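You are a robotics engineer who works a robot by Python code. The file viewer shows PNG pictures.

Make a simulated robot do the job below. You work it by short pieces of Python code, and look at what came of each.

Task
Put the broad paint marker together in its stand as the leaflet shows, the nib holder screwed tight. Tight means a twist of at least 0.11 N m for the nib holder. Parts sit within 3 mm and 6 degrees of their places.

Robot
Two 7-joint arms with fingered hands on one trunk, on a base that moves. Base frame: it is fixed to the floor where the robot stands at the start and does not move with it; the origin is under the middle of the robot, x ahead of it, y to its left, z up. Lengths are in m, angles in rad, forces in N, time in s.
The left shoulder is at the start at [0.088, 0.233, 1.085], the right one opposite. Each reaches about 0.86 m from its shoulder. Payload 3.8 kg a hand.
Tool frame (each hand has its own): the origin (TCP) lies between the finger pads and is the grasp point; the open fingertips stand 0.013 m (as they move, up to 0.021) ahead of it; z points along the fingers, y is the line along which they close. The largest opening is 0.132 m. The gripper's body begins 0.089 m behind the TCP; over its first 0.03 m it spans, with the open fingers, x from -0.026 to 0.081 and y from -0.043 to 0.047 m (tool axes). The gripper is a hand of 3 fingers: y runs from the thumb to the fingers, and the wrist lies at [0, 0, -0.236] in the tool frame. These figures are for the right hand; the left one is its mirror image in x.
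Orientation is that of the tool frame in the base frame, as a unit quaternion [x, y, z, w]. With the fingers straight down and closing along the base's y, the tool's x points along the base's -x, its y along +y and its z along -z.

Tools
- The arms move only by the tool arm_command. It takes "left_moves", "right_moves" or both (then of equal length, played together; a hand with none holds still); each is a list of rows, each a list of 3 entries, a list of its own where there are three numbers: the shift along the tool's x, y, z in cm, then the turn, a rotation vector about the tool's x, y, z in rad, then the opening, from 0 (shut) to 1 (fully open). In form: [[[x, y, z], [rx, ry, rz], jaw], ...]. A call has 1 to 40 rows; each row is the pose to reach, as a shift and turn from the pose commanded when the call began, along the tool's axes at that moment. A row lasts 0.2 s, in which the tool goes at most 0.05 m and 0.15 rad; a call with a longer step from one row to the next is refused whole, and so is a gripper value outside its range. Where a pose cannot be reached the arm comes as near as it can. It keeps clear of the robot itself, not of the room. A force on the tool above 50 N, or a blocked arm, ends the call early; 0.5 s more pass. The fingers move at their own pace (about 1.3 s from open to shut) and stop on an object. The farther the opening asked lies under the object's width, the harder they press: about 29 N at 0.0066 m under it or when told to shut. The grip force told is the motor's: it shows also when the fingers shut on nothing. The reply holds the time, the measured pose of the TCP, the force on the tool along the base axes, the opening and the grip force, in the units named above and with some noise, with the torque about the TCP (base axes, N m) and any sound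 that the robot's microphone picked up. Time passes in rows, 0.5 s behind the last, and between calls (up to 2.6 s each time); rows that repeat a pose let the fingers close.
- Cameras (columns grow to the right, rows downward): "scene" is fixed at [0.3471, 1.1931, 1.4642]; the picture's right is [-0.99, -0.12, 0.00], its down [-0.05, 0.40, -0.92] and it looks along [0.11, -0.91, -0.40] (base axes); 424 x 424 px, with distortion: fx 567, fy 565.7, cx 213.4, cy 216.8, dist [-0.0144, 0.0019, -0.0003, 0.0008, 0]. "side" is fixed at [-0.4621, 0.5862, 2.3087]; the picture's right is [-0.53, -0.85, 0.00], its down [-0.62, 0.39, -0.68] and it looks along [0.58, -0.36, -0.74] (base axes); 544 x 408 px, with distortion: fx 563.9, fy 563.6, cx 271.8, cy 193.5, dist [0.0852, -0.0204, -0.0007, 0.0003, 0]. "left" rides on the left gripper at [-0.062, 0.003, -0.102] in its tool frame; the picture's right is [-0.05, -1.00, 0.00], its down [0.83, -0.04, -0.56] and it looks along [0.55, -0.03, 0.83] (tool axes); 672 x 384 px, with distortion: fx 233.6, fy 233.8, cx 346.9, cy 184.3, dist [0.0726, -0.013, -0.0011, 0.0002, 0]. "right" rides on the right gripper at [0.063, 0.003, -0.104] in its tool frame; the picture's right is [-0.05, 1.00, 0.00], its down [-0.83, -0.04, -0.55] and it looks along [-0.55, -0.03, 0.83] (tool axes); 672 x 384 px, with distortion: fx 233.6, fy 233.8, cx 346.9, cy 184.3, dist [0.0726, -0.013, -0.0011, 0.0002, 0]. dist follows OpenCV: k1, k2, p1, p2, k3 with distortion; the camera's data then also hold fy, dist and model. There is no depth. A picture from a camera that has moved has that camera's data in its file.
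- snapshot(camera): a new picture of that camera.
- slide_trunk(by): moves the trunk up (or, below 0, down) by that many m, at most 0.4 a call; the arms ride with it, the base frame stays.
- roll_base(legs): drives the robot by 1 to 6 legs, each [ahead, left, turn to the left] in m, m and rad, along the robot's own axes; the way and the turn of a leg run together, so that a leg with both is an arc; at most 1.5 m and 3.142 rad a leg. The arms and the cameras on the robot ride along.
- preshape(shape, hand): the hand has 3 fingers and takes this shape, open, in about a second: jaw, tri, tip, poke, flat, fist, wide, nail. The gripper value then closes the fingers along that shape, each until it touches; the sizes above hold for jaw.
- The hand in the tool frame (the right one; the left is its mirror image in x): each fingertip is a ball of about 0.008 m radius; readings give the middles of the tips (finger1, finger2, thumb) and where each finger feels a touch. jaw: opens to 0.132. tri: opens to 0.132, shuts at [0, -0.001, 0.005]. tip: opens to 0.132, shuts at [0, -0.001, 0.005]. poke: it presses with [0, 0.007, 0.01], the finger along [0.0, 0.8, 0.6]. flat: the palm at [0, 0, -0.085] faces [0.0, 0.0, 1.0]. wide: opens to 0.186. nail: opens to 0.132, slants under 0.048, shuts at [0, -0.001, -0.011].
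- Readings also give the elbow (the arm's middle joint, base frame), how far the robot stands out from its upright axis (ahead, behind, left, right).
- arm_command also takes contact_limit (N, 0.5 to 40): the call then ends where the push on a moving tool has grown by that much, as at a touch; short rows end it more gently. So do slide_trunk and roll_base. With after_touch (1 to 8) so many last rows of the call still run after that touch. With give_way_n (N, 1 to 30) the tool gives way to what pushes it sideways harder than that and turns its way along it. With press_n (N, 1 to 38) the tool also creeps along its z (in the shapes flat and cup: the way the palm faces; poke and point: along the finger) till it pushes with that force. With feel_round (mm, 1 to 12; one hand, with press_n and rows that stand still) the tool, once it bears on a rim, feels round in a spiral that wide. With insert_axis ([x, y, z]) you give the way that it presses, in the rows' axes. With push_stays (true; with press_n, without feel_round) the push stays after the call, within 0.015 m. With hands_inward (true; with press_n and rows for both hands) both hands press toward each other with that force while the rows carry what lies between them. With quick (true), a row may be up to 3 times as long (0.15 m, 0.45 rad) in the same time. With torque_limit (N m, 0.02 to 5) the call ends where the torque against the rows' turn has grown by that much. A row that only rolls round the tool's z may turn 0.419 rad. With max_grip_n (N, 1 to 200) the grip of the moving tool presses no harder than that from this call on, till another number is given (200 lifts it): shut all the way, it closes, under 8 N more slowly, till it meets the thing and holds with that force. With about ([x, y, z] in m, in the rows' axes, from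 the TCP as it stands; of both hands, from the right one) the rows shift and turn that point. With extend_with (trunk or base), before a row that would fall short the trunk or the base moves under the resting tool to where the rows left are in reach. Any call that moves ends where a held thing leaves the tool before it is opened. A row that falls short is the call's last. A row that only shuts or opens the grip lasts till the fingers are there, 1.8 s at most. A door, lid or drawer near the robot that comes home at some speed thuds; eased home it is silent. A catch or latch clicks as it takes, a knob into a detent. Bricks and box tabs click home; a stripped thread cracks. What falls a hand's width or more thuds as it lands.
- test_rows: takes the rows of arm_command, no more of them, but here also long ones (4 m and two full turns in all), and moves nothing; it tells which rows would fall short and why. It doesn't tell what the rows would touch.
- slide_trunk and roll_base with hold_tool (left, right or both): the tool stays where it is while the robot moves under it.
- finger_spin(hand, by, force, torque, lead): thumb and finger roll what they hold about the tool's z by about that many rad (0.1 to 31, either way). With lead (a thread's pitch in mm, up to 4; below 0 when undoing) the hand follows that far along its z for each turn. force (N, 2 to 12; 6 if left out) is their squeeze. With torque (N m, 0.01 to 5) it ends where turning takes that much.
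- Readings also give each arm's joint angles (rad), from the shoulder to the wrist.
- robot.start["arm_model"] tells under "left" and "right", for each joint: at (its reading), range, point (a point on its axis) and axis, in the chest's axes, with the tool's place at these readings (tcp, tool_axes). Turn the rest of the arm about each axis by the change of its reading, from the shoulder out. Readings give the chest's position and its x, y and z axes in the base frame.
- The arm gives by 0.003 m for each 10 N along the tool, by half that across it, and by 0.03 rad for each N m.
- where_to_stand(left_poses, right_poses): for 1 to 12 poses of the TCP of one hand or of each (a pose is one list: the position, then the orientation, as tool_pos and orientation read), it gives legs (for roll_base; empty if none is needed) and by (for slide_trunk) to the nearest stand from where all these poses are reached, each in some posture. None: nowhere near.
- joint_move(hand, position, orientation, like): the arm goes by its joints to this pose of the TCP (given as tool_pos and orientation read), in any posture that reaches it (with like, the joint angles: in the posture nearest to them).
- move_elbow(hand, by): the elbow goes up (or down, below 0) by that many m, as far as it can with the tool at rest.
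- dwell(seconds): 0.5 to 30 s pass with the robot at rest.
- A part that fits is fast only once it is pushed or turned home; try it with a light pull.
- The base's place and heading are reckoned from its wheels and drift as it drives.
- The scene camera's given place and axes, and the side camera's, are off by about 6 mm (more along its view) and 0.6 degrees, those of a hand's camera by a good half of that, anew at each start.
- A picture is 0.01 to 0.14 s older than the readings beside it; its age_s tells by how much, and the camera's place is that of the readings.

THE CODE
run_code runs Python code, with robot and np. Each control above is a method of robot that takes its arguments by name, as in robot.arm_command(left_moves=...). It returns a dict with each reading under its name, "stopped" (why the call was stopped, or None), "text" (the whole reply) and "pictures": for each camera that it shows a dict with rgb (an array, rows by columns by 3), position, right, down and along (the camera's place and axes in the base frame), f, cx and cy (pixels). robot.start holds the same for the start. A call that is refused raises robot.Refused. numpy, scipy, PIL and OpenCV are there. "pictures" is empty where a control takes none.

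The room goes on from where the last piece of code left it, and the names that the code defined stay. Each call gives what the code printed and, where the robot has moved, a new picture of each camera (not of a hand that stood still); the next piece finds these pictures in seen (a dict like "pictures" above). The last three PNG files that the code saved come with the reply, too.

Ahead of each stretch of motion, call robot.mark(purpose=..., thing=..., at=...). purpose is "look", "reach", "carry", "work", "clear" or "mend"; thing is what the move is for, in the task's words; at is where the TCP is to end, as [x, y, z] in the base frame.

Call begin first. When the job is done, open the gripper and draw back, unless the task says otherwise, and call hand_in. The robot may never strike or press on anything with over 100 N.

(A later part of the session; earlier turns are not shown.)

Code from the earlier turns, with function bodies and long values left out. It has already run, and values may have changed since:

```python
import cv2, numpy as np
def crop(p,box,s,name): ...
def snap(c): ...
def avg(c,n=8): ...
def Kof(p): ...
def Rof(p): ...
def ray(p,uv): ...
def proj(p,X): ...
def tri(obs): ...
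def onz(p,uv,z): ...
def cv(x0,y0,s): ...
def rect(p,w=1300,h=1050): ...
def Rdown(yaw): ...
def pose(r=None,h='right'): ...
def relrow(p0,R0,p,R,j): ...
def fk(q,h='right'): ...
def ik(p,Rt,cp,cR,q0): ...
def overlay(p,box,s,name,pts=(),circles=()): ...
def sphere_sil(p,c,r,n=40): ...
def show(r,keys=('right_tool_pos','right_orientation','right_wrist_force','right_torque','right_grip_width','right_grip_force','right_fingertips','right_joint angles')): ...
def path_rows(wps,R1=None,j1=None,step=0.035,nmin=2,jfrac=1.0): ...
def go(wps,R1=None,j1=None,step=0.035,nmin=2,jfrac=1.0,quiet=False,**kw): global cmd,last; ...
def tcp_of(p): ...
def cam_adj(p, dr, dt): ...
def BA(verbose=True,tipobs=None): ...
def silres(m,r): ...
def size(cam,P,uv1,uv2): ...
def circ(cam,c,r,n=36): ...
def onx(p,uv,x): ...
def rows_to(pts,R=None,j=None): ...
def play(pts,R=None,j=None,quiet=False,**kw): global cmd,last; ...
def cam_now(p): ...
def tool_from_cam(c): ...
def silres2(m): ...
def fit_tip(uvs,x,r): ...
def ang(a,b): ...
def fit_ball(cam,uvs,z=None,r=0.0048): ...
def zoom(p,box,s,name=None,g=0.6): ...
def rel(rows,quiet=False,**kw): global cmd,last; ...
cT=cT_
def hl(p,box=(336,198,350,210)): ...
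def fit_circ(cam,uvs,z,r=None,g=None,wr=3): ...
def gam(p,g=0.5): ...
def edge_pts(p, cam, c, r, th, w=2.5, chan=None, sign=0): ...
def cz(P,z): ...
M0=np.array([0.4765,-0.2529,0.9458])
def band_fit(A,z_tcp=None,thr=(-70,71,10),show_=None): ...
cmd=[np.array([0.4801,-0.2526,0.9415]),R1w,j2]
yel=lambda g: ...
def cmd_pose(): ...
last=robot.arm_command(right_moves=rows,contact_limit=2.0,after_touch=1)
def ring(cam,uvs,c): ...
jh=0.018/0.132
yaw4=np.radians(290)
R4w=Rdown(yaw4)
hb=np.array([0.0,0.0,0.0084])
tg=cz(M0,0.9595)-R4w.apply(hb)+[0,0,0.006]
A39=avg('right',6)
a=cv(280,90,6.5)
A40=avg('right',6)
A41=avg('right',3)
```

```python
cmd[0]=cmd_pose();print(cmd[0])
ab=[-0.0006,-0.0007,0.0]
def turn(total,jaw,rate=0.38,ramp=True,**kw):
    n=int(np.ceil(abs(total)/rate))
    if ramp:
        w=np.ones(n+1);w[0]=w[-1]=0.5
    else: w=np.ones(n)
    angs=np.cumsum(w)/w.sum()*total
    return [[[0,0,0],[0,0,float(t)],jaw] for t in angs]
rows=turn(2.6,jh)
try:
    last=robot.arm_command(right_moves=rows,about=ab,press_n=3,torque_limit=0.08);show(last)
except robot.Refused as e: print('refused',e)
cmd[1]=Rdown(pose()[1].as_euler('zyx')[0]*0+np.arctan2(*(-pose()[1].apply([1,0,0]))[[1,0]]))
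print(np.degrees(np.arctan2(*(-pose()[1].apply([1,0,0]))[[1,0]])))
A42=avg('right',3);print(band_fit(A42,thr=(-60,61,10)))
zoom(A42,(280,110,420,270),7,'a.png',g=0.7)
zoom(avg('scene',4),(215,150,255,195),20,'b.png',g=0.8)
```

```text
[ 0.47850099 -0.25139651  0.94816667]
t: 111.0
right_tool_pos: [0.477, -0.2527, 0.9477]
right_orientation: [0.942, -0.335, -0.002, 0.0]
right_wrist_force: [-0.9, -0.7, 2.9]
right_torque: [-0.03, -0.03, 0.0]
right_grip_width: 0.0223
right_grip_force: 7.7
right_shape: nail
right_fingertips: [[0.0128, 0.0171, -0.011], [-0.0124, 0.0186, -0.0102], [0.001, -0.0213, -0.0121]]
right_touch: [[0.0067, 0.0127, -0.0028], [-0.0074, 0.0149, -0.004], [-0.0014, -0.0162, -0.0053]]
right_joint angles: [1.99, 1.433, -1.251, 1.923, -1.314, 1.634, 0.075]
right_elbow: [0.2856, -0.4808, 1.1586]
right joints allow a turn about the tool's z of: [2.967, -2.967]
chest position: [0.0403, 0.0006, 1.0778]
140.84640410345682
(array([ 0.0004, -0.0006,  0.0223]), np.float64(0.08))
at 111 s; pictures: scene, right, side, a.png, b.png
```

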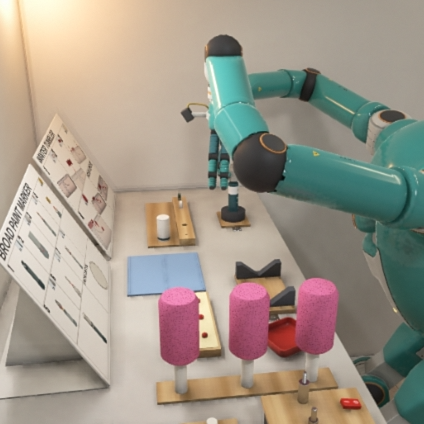

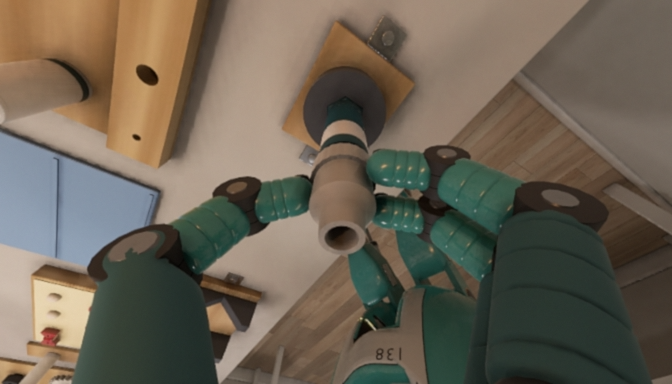

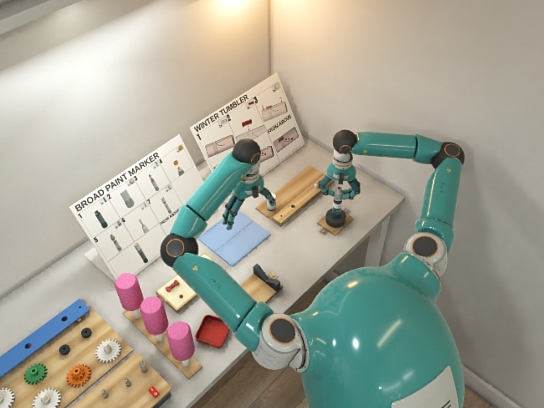

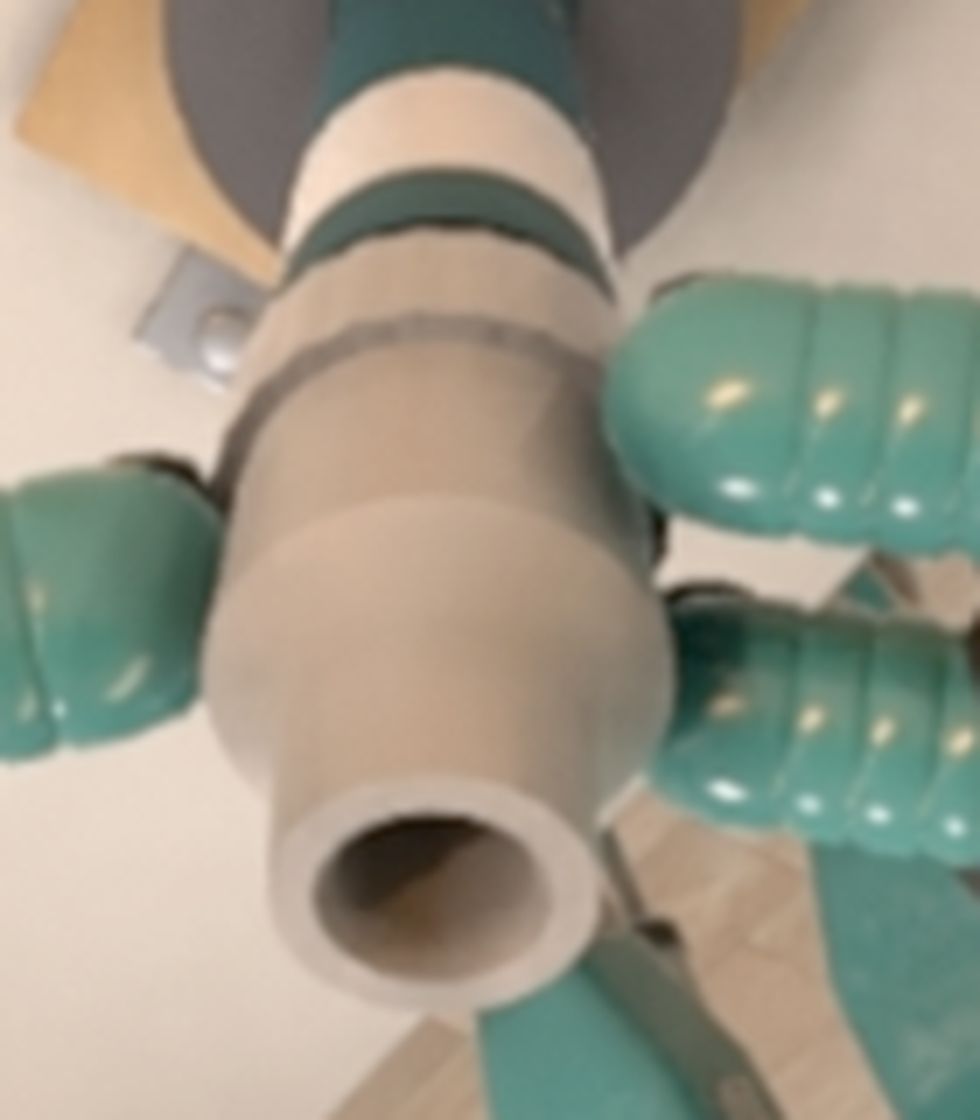

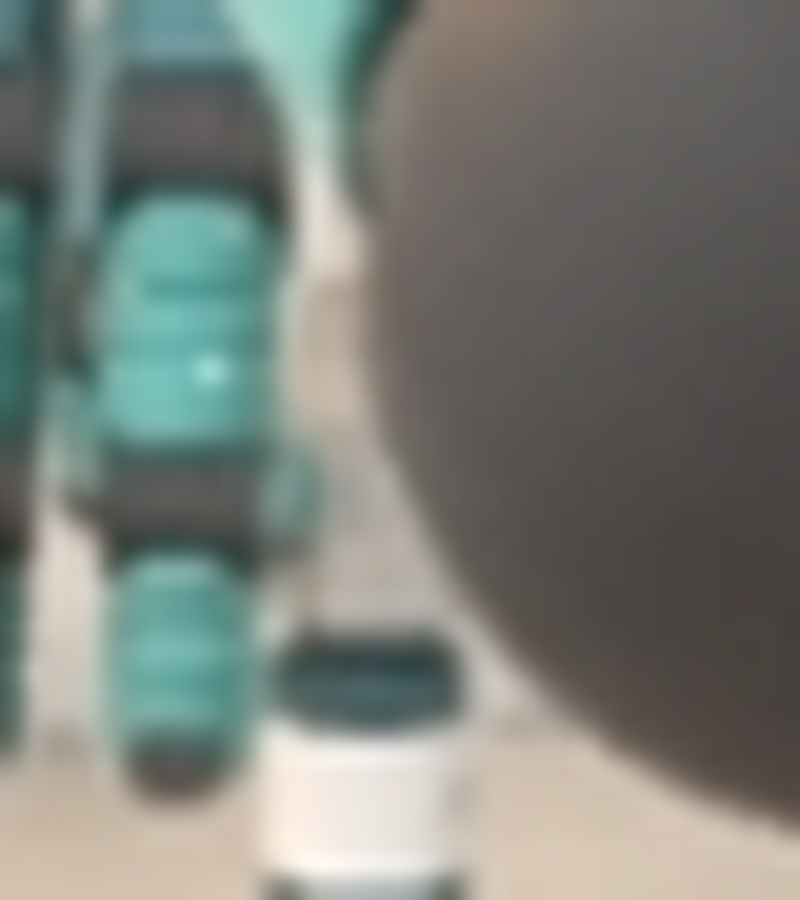

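```python
def yaw_now(): return np.arctan2(*(-pose()[1].apply([1,0,0]))[[1,0]])
def gap(A):
    # px between the white band's top edge and the holder's lower edge, along the picture's middle
    g=A['rgb'][120:160,341:348,0].astype(float).mean(1);g=np.interp(np.arange(0,39,0.1),np.arange(40),g);d=np.gradient(g)
    i=d.argmin();k=i+d[i:].argmax();return round(120+i/10,1),round(120+k/10,1)
print(gap(A41),gap(A42))
last=robot.arm_command(right_moves=turn(2.75,jh),about=ab,press_n=3,torque_limit=0.08);show(last)
cmd[1]=Rdown(yaw_now());print(np.degrees(yaw_now()))
A43=avg('right',3);print(band_fit(A43,thr=(-60,61,10)),gap(A43))
zoom(A43,(280,110,420,270),7,'a.png',g=0.7)
zoom(avg('scene',4),(215,150,255,195),20,'b.png',g=0.8)
```

```text
(np.float64(132.5), np.float64(142.1)) (np.float64(133.1), np.float64(142.6))
t: 113.3
right_tool_pos: [0.4775, -0.2507, 0.9462]
right_orientation: [0.144, 0.99, -0.001, -0.001]
right_wrist_force: [-0.9, -0.1, 2.7]
right_torque: [-0.01, 0.01, 0.04]
right_grip_width: 0.0226
right_grip_force: 7.9
right_shape: nail
right_fingertips: [[0.0128, 0.0171, -0.011], [-0.0124, 0.0186, -0.0102], [0.001, -0.0213, -0.0121]]
right_touch: [[0.0067, 0.013, -0.0031], [-0.0075, 0.0146, -0.0038], [-0.0008, -0.0144, -0.0051]]
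right_joint angles: [2.025, 1.435, -1.3, 1.925, -1.307, 1.613, 2.82]
right_elbow: [0.2818, -0.4786, 1.165]
right joints allow a turn about the tool's z of: [0.175, -5.76]
chest position: [0.0401, 0.0006, 1.0778]
-16.55189540552325
(array([ 0.0004, -0.0007,  0.0214]), np.float64(0.11)) (np.float64(133.5), np.float64(142.1))
at 113 s; pictures: scene, right, side, a.png, b.png
```

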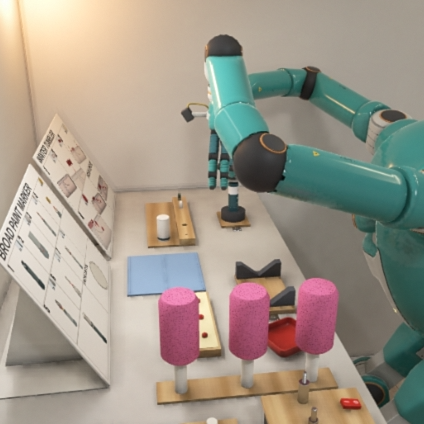

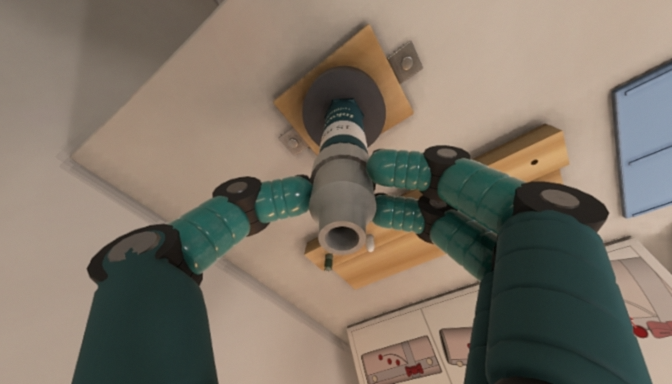

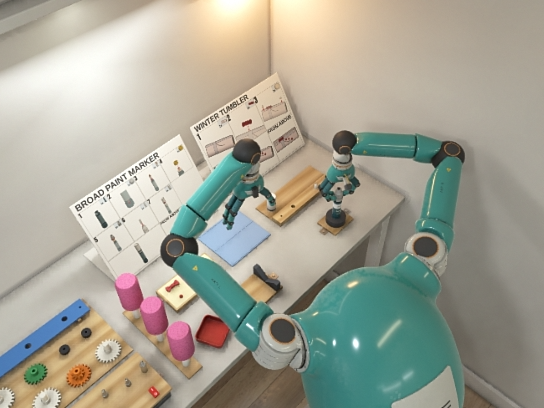

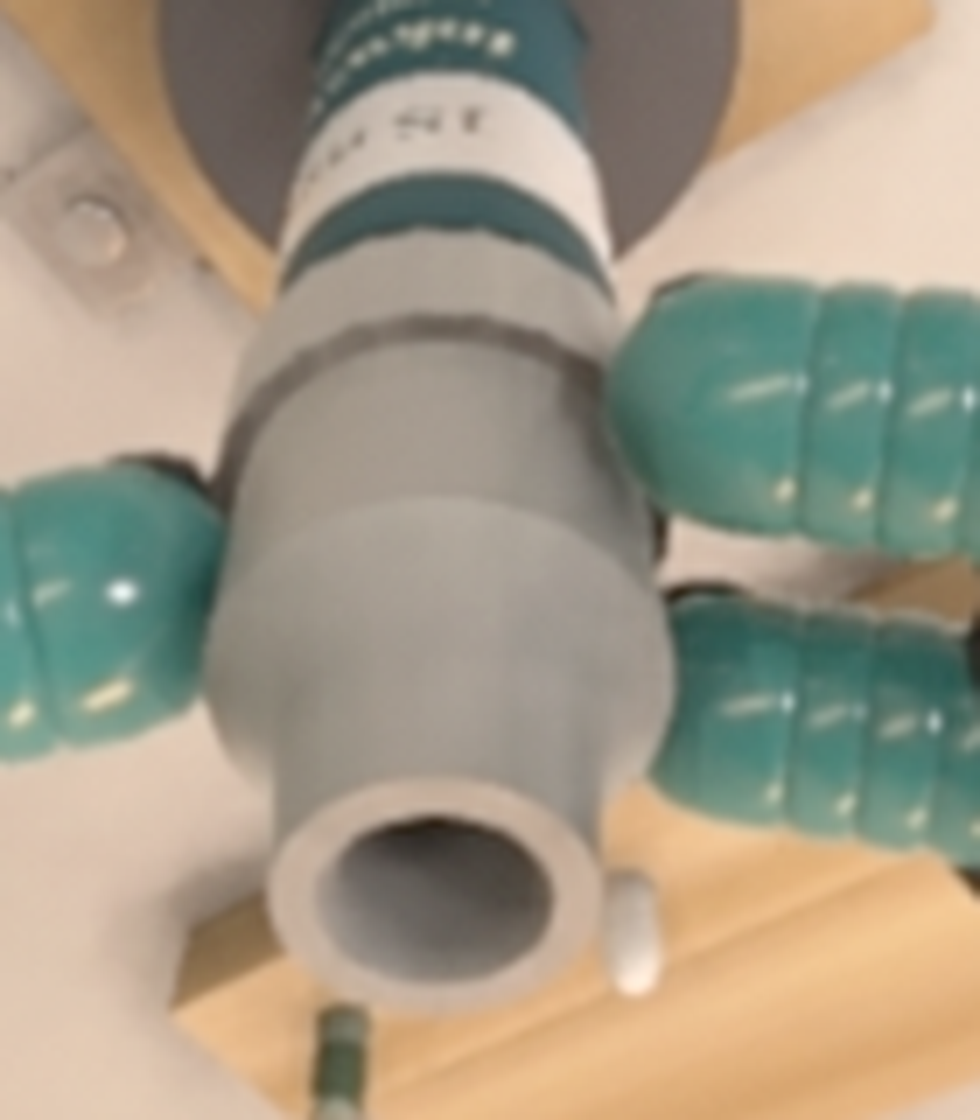

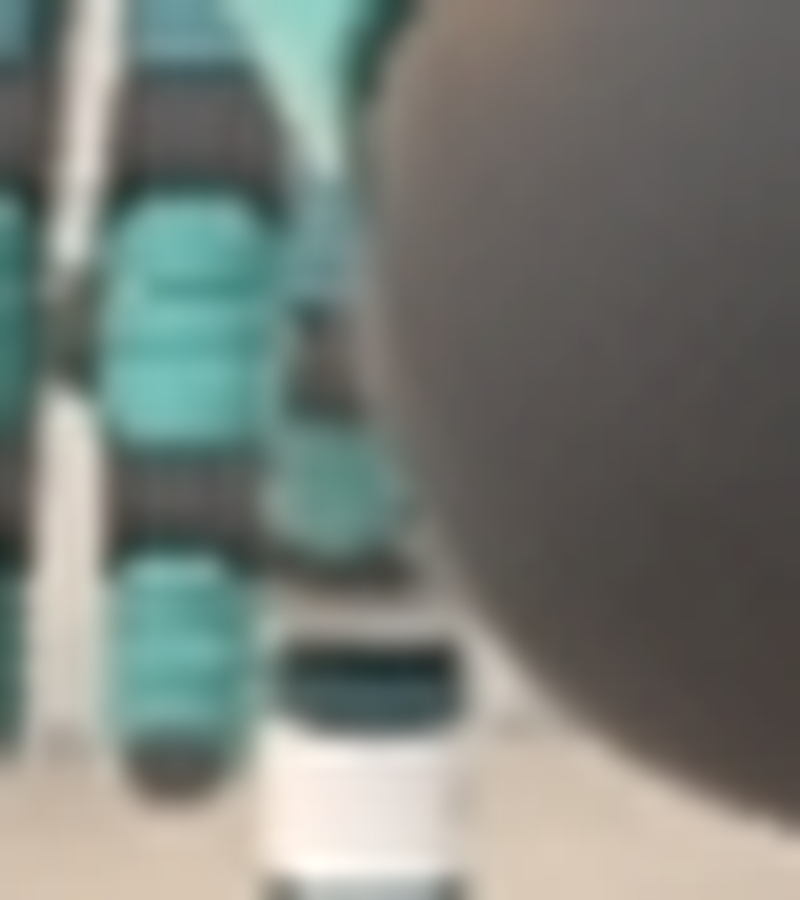

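```python
jo=0.25
def rewind(total,shift,about,jg,grip):
    global last
    rows=[[[0,0,0],[0,0,0],jo],[shift,[0,0,0],jo]]+[[shift,r[1],jo] for r in turn(-total,jo,rate=0.41)]
    rows+=[[shift,[0,0,-total],jg]]*2
    t=robot.test_rows(right_moves=rows,about=about)['text']
    if not t.startswith('every row'): print(t);return False
    last=robot.arm_command(right_moves=rows,about=about,max_grip_n=grip);show(last);cmd[1]=Rdown(yaw_now());return True
ab=[-0.0005,0.0012,0.0]
try:
    ok=rewind(5.6,[-0.01,-0.19,-0.4],ab,jh,8)
except robot.Refused as e: print('refused',e)
A44=avg('right',3);print(band_fit(A44,thr=(-60,61,10)),gap(A44))
zoom(A44,(280,110,420,270),7,'a.png',g=0.7)
```

```text
t: 119.3
right_tool_pos: [0.476, -0.2513, 0.9495]
right_orientation: [0.466, 0.885, 0.003, 0.001]
right_wrist_force: [0.6, 0.6, -0.2]
right_mean force: [0.22, -0.18, 0.05]
right_torque: [-0.01, -0.02, 0.01]
right_grip_width: 0.019
right_grip_force: 4.9
right_shape: nail
right_fingertips: [[0.0123, 0.0157, -0.0105], [-0.0124, 0.0168, -0.0104], [0.0004, -0.0203, -0.012]]
right_touch: [[0.0069, 0.0107, -0.0076], [-0.0074, 0.0125, -0.0075], [0.0003, -0.0133, -0.0117]]
right_joint angles: [1.789, 1.384, -0.963, 1.929, -1.374, 1.758, -2.742]
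right_elbow: [0.2939, -0.4835, 1.1236]
right joints allow a turn about the tool's z of: [5.76, -0.175]
chest position: [0.0407, -0.0001, 1.0757]
(array([-0.0009, -0.0004,  0.0251]), np.float64(0.05)) (np.float64(133.1), np.float64(141.6))
at 119 s; pictures: scene, right, side, a.png
```

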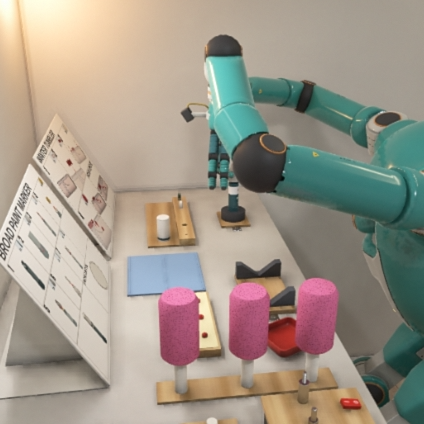

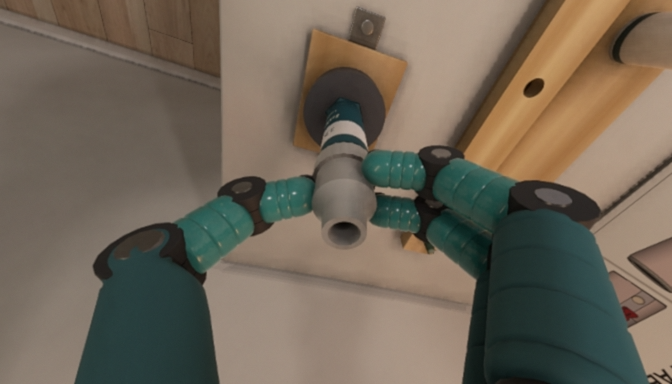

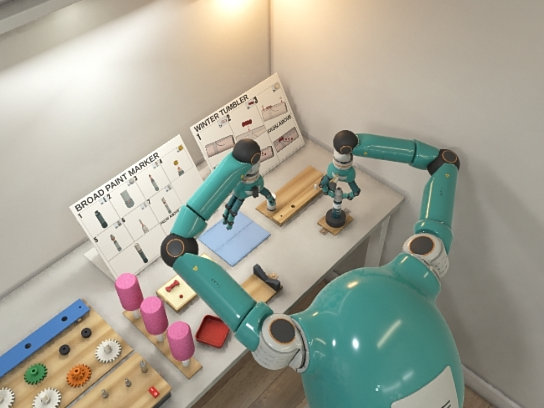

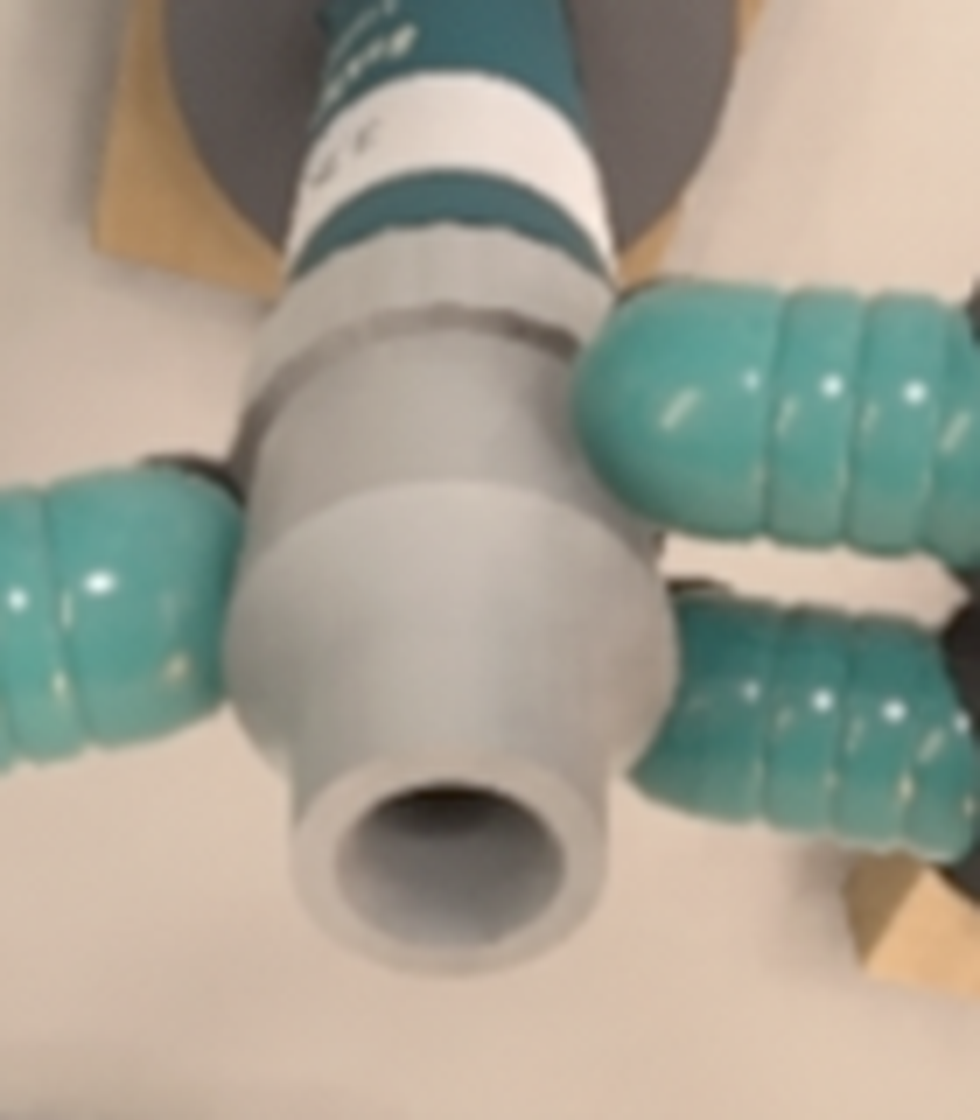

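```python
ab=[-0.0007,0.0,0.0]
jh2=0.0145/0.132
last=robot.arm_command(right_moves=turn(5.55,jh2),about=ab,press_n=3,torque_limit=0.07,max_grip_n=8);show(last)
cmd[1]=Rdown(yaw_now());print(np.degrees(yaw_now()))
A45=avg('right',3);print(band_fit(A45,thr=(-60,61,10)),gap(A45))
zoom(A45,(280,110,420,270),7,'a.png',g=0.7)
zoom(avg('scene',4),(215,150,255,195),20,'b.png',g=0.8)
```

```text
t: 123.3
right_tool_pos: [0.4751, -0.2513, 0.9455]
right_orientation: [0.12, 0.993, 0.0, 0.0]
right_wrist_force: [-0.2, -0.3, 2.6]
right_torque: [0.05, -0.03, 0.04]
right_grip_width: 0.019
right_grip_force: 8.0
right_shape: nail
right_fingertips: [[0.0123, 0.0157, -0.0105], [-0.0124, 0.0168, -0.0104], [0.0004, -0.0203, -0.012]]
right_touch: [[0.007, 0.0105, -0.0062], [-0.0069, 0.0118, -0.0053], [0.0001, -0.0135, -0.0118]]
right_joint angles: [1.869, 1.412, -1.086, 1.932, -1.349, 1.7, 2.8]
right_elbow: [0.2886, -0.4814, 1.1371]
right joints allow a turn about the tool's z of: [0.175, -5.76]
chest position: [0.0405, -0.0, 1.0757]
-13.781096643877868
(array([-0.0004, -0.0003,  0.0208]), np.float64(0.09)) (np.float64(135.1), np.float64(142.1))
at 123 s; pictures: scene, right, side, a.png, b.png
```

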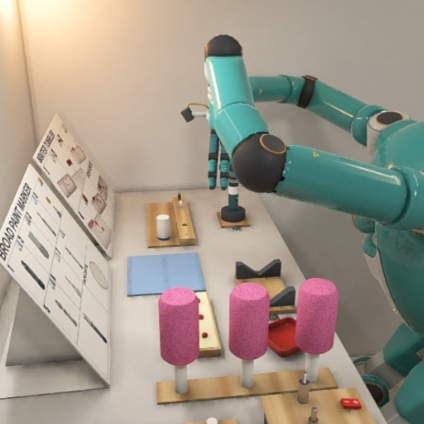

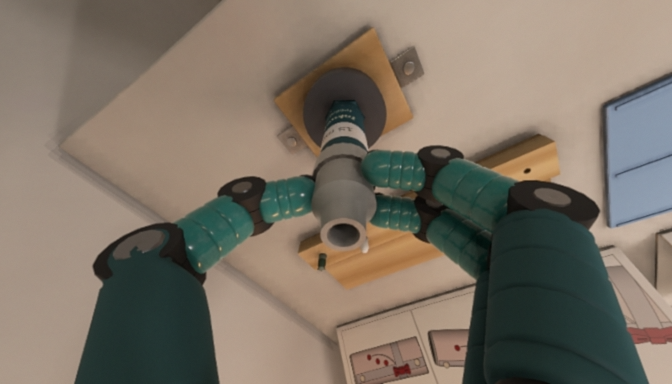

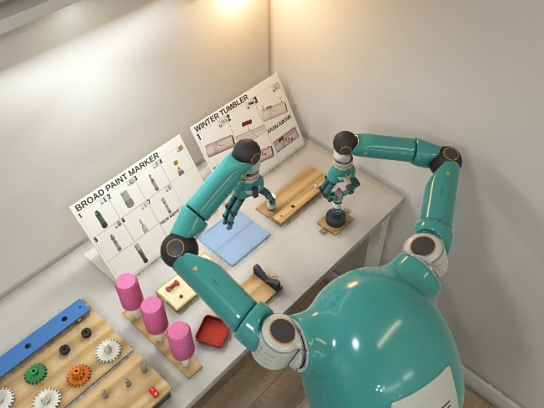

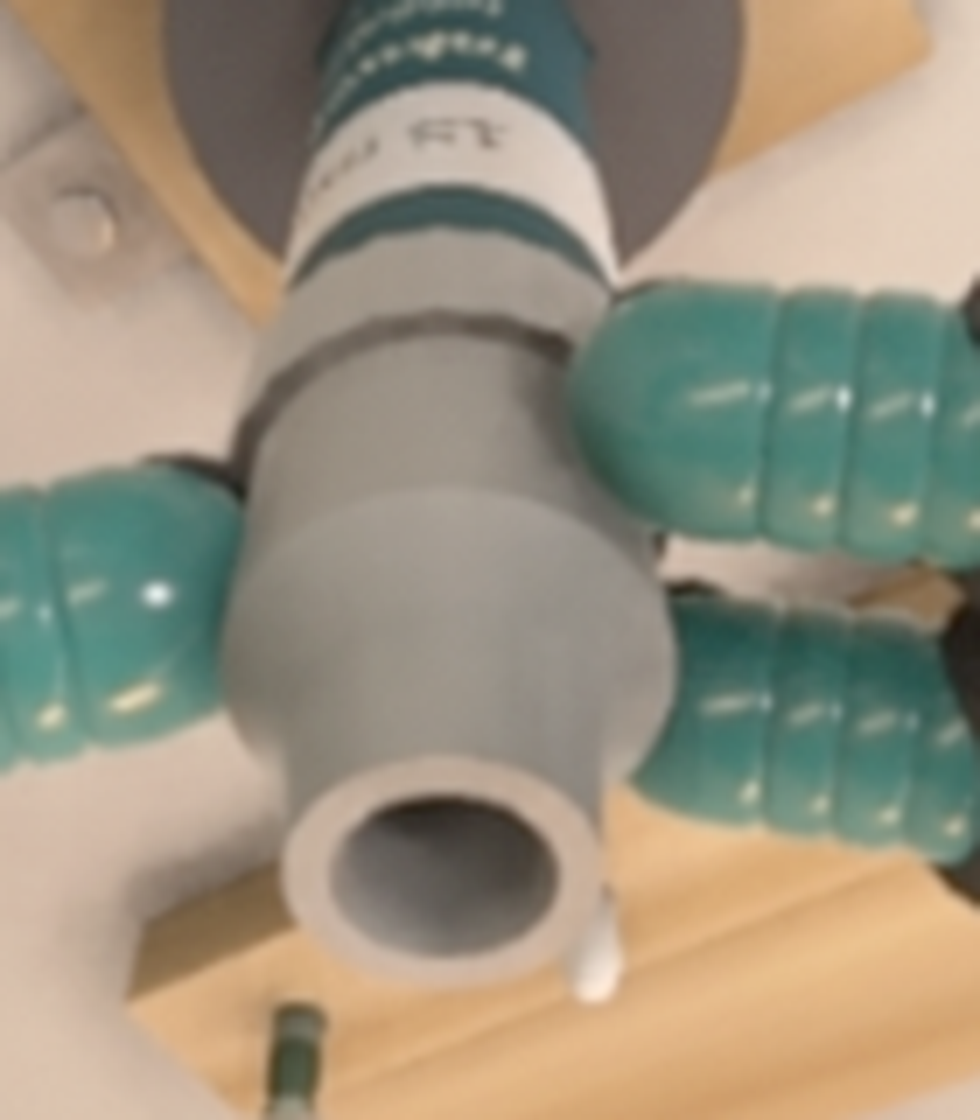

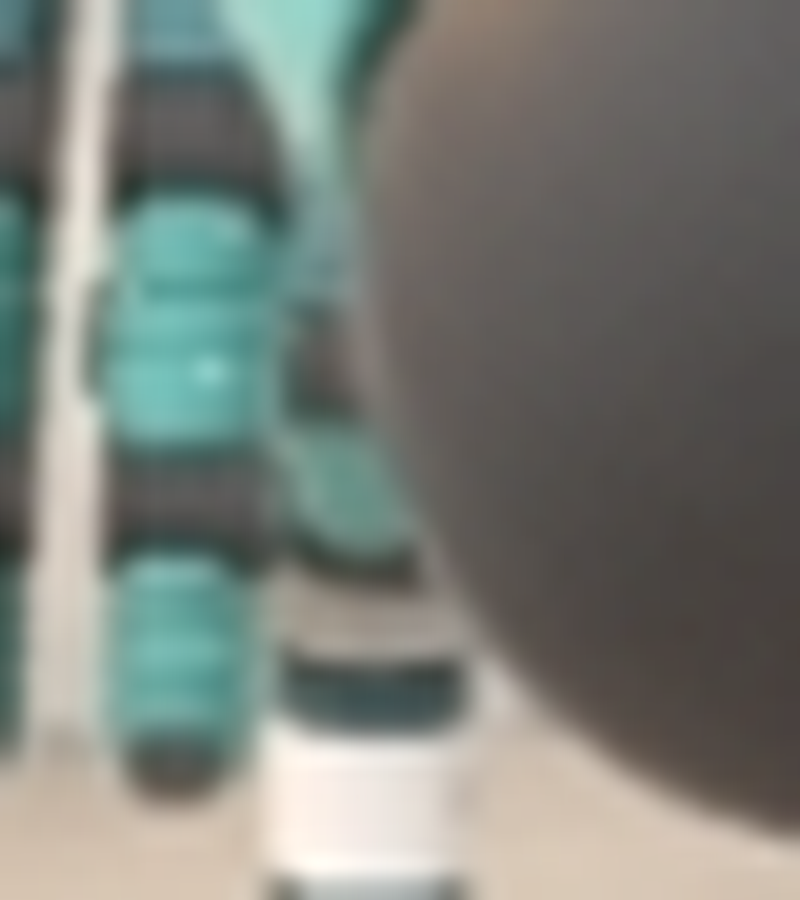

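```python
ok=rewind(5.5,[0,0,-0.25],ab,jh2,8)
A46=snap('right');print(gap(A46))
last=robot.arm_command(right_moves=turn(5.45,jh2,rate=0.25),about=ab,press_n=2.5,torque_limit=0.07);show(last)
cmd[1]=Rdown(yaw_now());print(np.degrees(yaw_now()))
A47=avg('right',2);print(band_fit(A47,thr=(-60,61,10)),gap(A47))
zoom(A47,(280,110,420,270),7,'a.png',g=0.7)
zoom(avg('scene',3),(215,150,255,195),20,'b.png',g=0.8)
```

```text
t: 129.2
right_tool_pos: [0.4764, -0.2516, 0.9464]
right_orientation: [0.488, 0.873, 0.0, 0.001]
right_wrist_force: [1.4, 0.4, 1.1]
right_mean force: [0.26, -0.17, 0.04]
right_torque: [-0.01, 0.03, 0.03]
right_grip_width: 0.0211
right_grip_force: 8.3
right_shape: nail
right_fingertips: [[0.0124, 0.0175, -0.0119], [-0.0123, 0.0177, -0.011], [-0.0003, -0.0194, -0.013]]
right_touch: [[0.0075, 0.012, -0.0077], [-0.0073, 0.0131, -0.0101], [-0.0005, -0.0118, -0.0129]]
right_joint angles: [1.686, 1.335, -0.817, 1.922, -1.417, 1.84, -2.679]
right_elbow: [0.3001, -0.4785, 1.102]
right joints allow a turn about the tool's z of: [5.585, -0.349]
chest position: [0.0405, 0.0006, 1.0751]
(np.float64(134.1), np.float64(140.1))
t: 134.4
right_tool_pos: [0.4757, -0.2513, 0.944]
right_orientation: [0.094, 0.996, -0.002, 0.0]
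right_wrist_force: [0.1, -0.2, 2.8]
right_torque: [0.04, 0.01, 0.0]
right_grip_width: 0.0195
right_grip_force: 8.3
right_shape: nail
right_fingertips: [[0.012, 0.0158, -0.0114], [-0.0123, 0.0177, -0.011], [0.0, -0.0202, -0.0118]]
right_touch: [[0.0059, 0.0104, -0.0057], [-0.0072, 0.0119, -0.0066], [-0.0007, -0.0131, -0.0126]]
right_joint angles: [1.773, 1.379, -0.953, 1.929, -1.381, 1.765, 2.761]
right_elbow: [0.2936, -0.4791, 1.1185]
right joints allow a turn about the tool's z of: [0.175, -5.76]
chest position: [0.0404, 0.0006, 1.0752]
-10.782883940885549
(array([-0.0017, -0.0003,  0.0223]), np.float64(0.21)) (np.float64(136.3), np.float64(141.1))
at 134 s; pictures: scene, right, side, a.png, b.png
```

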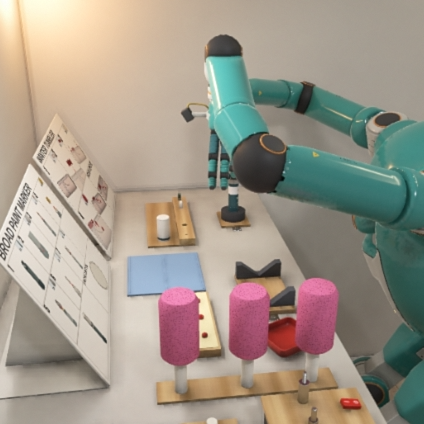

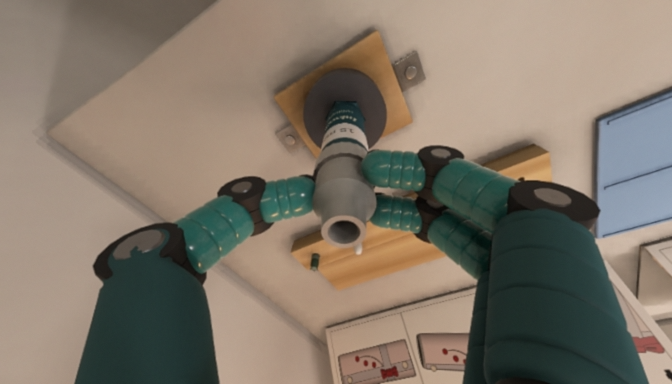

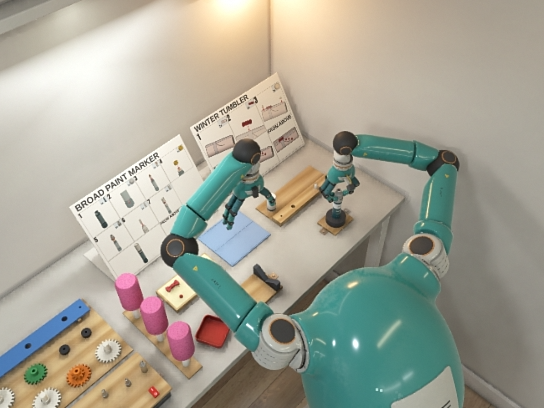

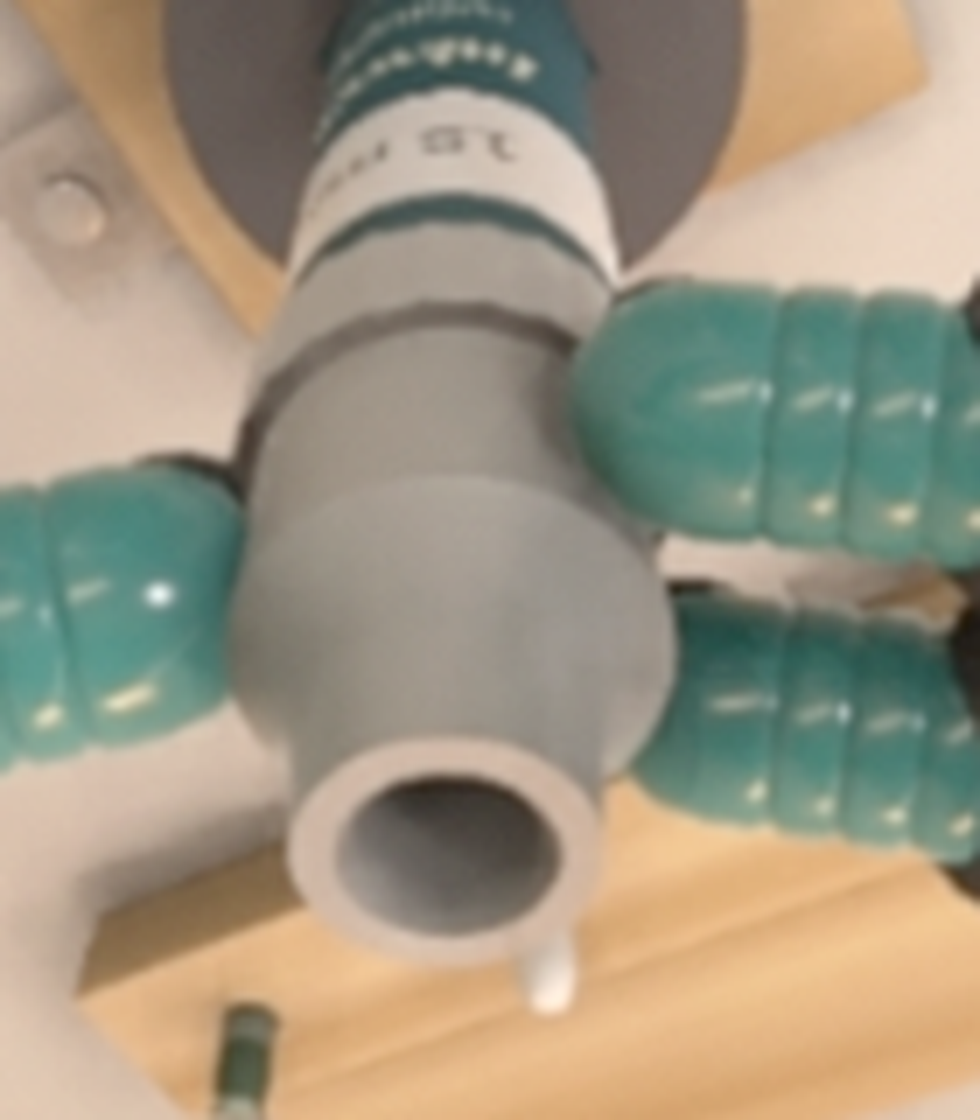

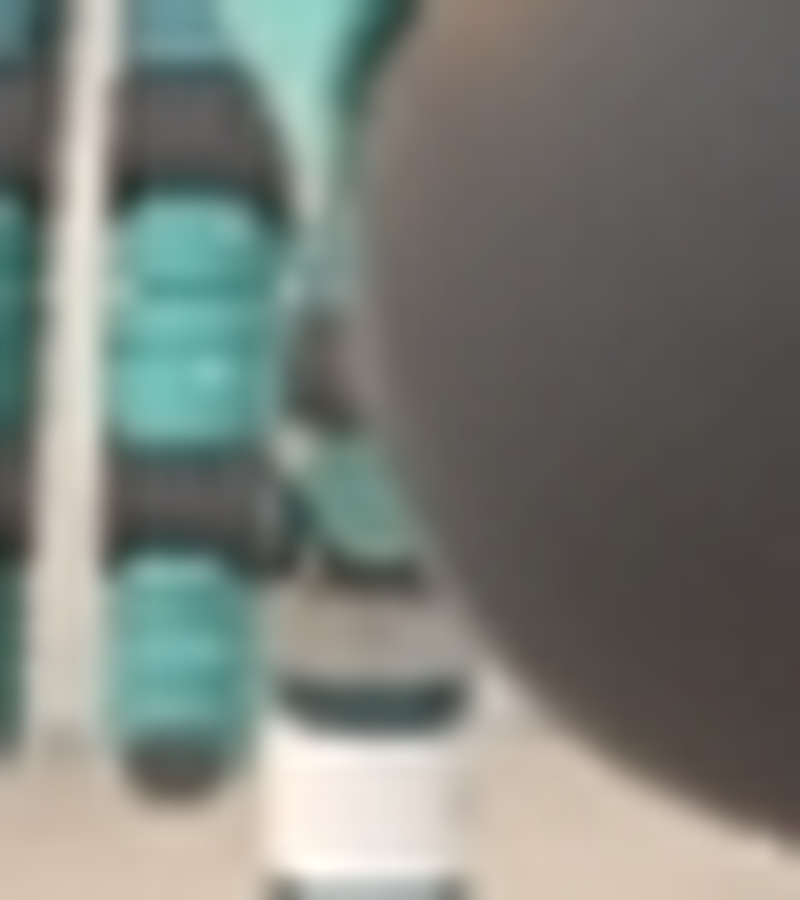

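```python
ok=rewind(3.7,[0,0,-0.15],ab,jh2,8)
last=robot.arm_command(right_moves=turn(3.65,jh2,rate=0.16),about=ab,press_n=2.5,torque_limit=0.07);show(last)
cmd[1]=Rdown(yaw_now());print(np.degrees(yaw_now()))
A48=avg('right',1);print(gap(A48))
zoom(A48,(280,110,420,270),7,'a.png',g=0.7)
zoom(avg('scene',1),(215,150,255,195),20,'b.png',g=0.8)
```

```text
t: 139.7
right_tool_pos: [0.4771, -0.2527, 0.9452]
right_orientation: [0.983, 0.183, -0.001, 0.002]
right_wrist_force: [0.2, 0.1, 1.1]
right_mean force: [0.13, -0.05, -0.03]
right_torque: [-0.03, -0.01, -0.01]
right_grip_width: 0.0201
right_grip_force: 8.5
right_shape: nail
right_fingertips: [[0.0116, 0.0169, -0.011], [-0.0121, 0.017, -0.0115], [0.0, -0.0196, -0.0124]]
right_touch: [[0.0065, 0.0116, -0.007], [-0.007, 0.0119, -0.0056], [-0.0008, -0.0124, -0.0127]]
right_joint angles: [1.677, 1.332, -0.831, 1.92, -1.426, 1.826, -0.927]
right_elbow: [0.2972, -0.4761, 1.104]
right joints allow a turn about the tool's z of: [3.84, -2.094]
chest position: [0.0406, 0.0007, 1.0782]
t: 143.9
right_tool_pos: [0.4762, -0.2523, 0.9439]
right_orientation: [-0.41, 0.912, 0.0, 0.0]
right_wrist_force: [0.1, -0.4, -0.6]
right_torque: [0.02, 0.03, 0.03]
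right_grip_width: 0.0193
right_grip_force: 8.3
right_shape: nail
right_fingertips: [[0.0116, 0.0169, -0.011], [-0.0114, 0.0163, -0.0111], [0.0002, -0.0198, -0.0125]]
right_touch: [[0.0074, 0.0108, -0.0071], [-0.007, 0.0113, -0.0069], [-0.0009, -0.0124, -0.012]]
right_joint angles: [1.71, 1.358, -0.888, 1.927, -1.407, 1.787, 1.73]
right_elbow: [0.2952, -0.4811, 1.111]
right joints allow a turn about the tool's z of: [1.222, -4.712]
chest position: [0.0406, 0.0007, 1.0782]
stopped in row 19 (right hand): the torque grew by the amount asked; the commanded pose is now the measured one
48.413687971451246
(np.float64(134.6), np.float64(138.3))
at 145 s; pictures: scene, right, side, a.png, b.png
```

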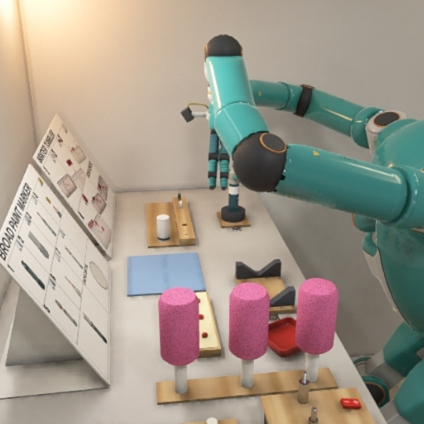

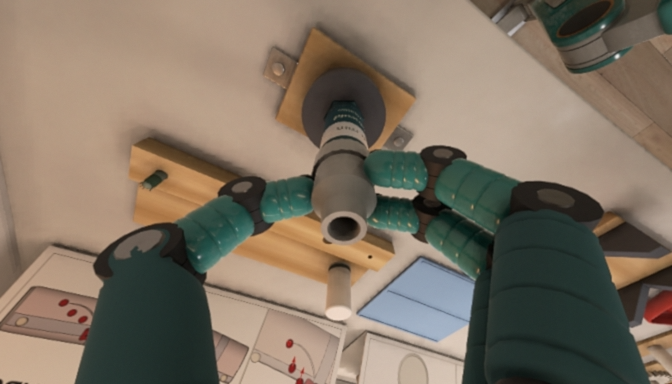

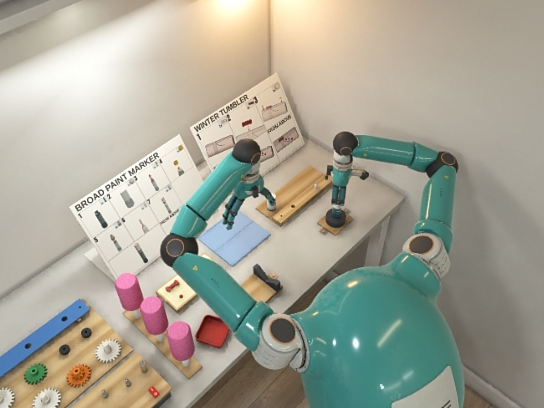

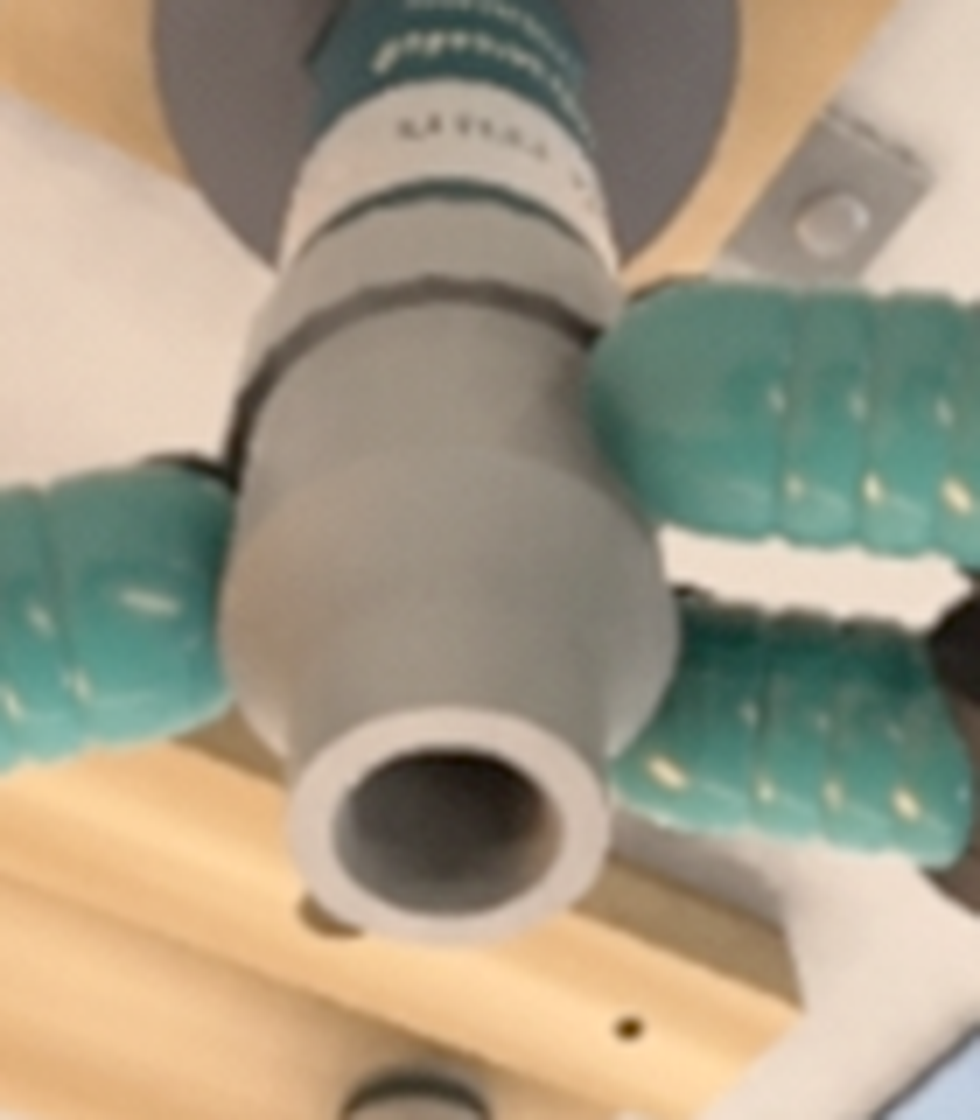

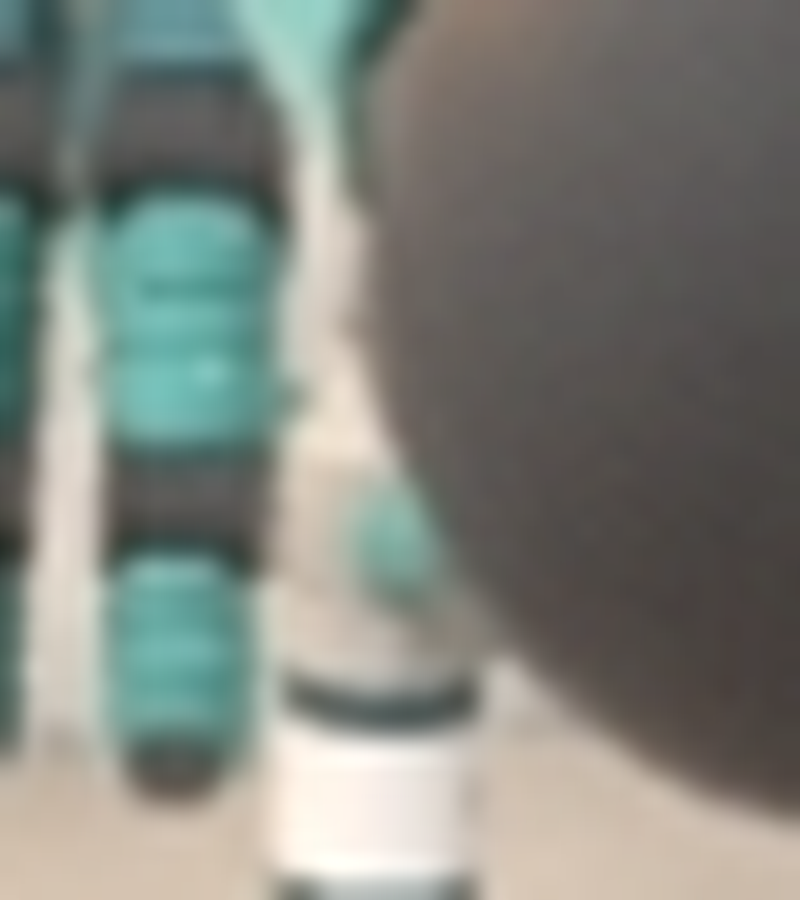

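```python
import inspect
cmd[2]=jh2
cmd[0]=cmd_pose(); print(cmd[0], np.degrees(yaw_now()))
y_before=yaw_now()
robot.mark(purpose="work", thing="nib holder", at=[float(v) for v in cmd[0]])
jt=0.011/0.132
rows=[[[0,0,0],[0,0,0],jt]]*2+[[[0,0,0],[0,0,0.025*k],jt] for k in range(1,39)]
last=robot.arm_command(right_moves=rows,about=[float(v) for v in ab],torque_limit=0.13,max_grip_n=18)
show(last)
print('turned',y_before-yaw_now())
```

```text
[ 0.47609604 -0.25219834  0.9428    ] 48.413687971451246
t: 146.3
right_tool_pos: [0.4766, -0.2522, 0.9441]
right_orientation: [-0.38, 0.925, 0.004, -0.001]
right_wrist_force: [1.9, 0.5, -0.3]
right_torque: [0.03, 0.03, 0.1]
right_grip_width: 0.0181
right_grip_force: 18.3
right_shape: nail
right_fingertips: [[0.0116, 0.0169, -0.011], [-0.0114, 0.0163, -0.0111], [0.0003, -0.0194, -0.0118]]
right_touch: [[0.0068, 0.0126, -0.0045], [-0.006, 0.0109, -0.0046], [0.0019, -0.0129, -0.0103]]
right_joint angles: [1.71, 1.36, -0.888, 1.923, -1.401, 1.784, 1.789]
right_elbow: [0.2932, -0.4811, 1.1093]
right joints allow a turn about the tool's z of: [1.222, -4.712]
chest position: [0.0407, 0.0007, 1.0782]
stopped in row 6 (right hand): the torque grew by the amount asked; the commanded pose is now the measured one
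turned 0.06540079028154788
at 146 s; pictures: scene, right, side
```

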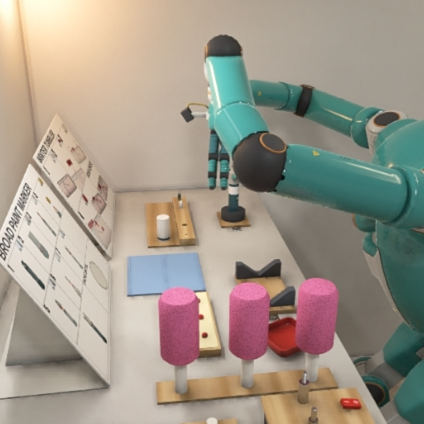

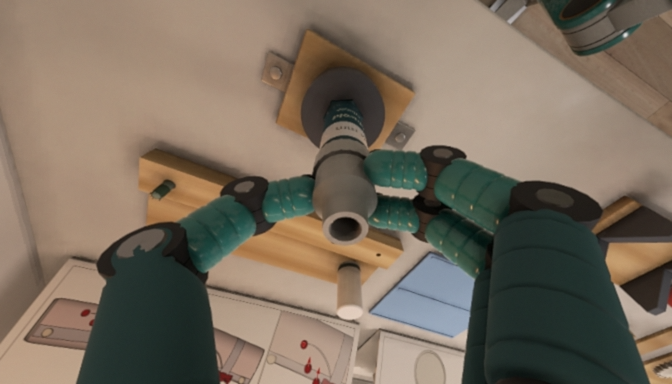

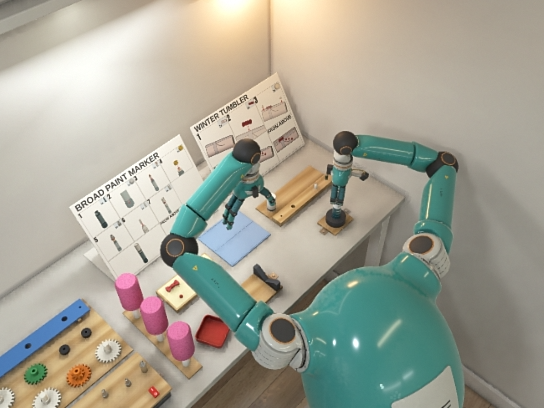

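```python
r=robot.snapshot(camera='right'); print(r.keys()); print(r['text'][:1500])
```

```text
dict_keys(['stopped', 'text', 'taken', 'pictures'])
taken
at 146 s; pictures: none, as the robot has not moved
```

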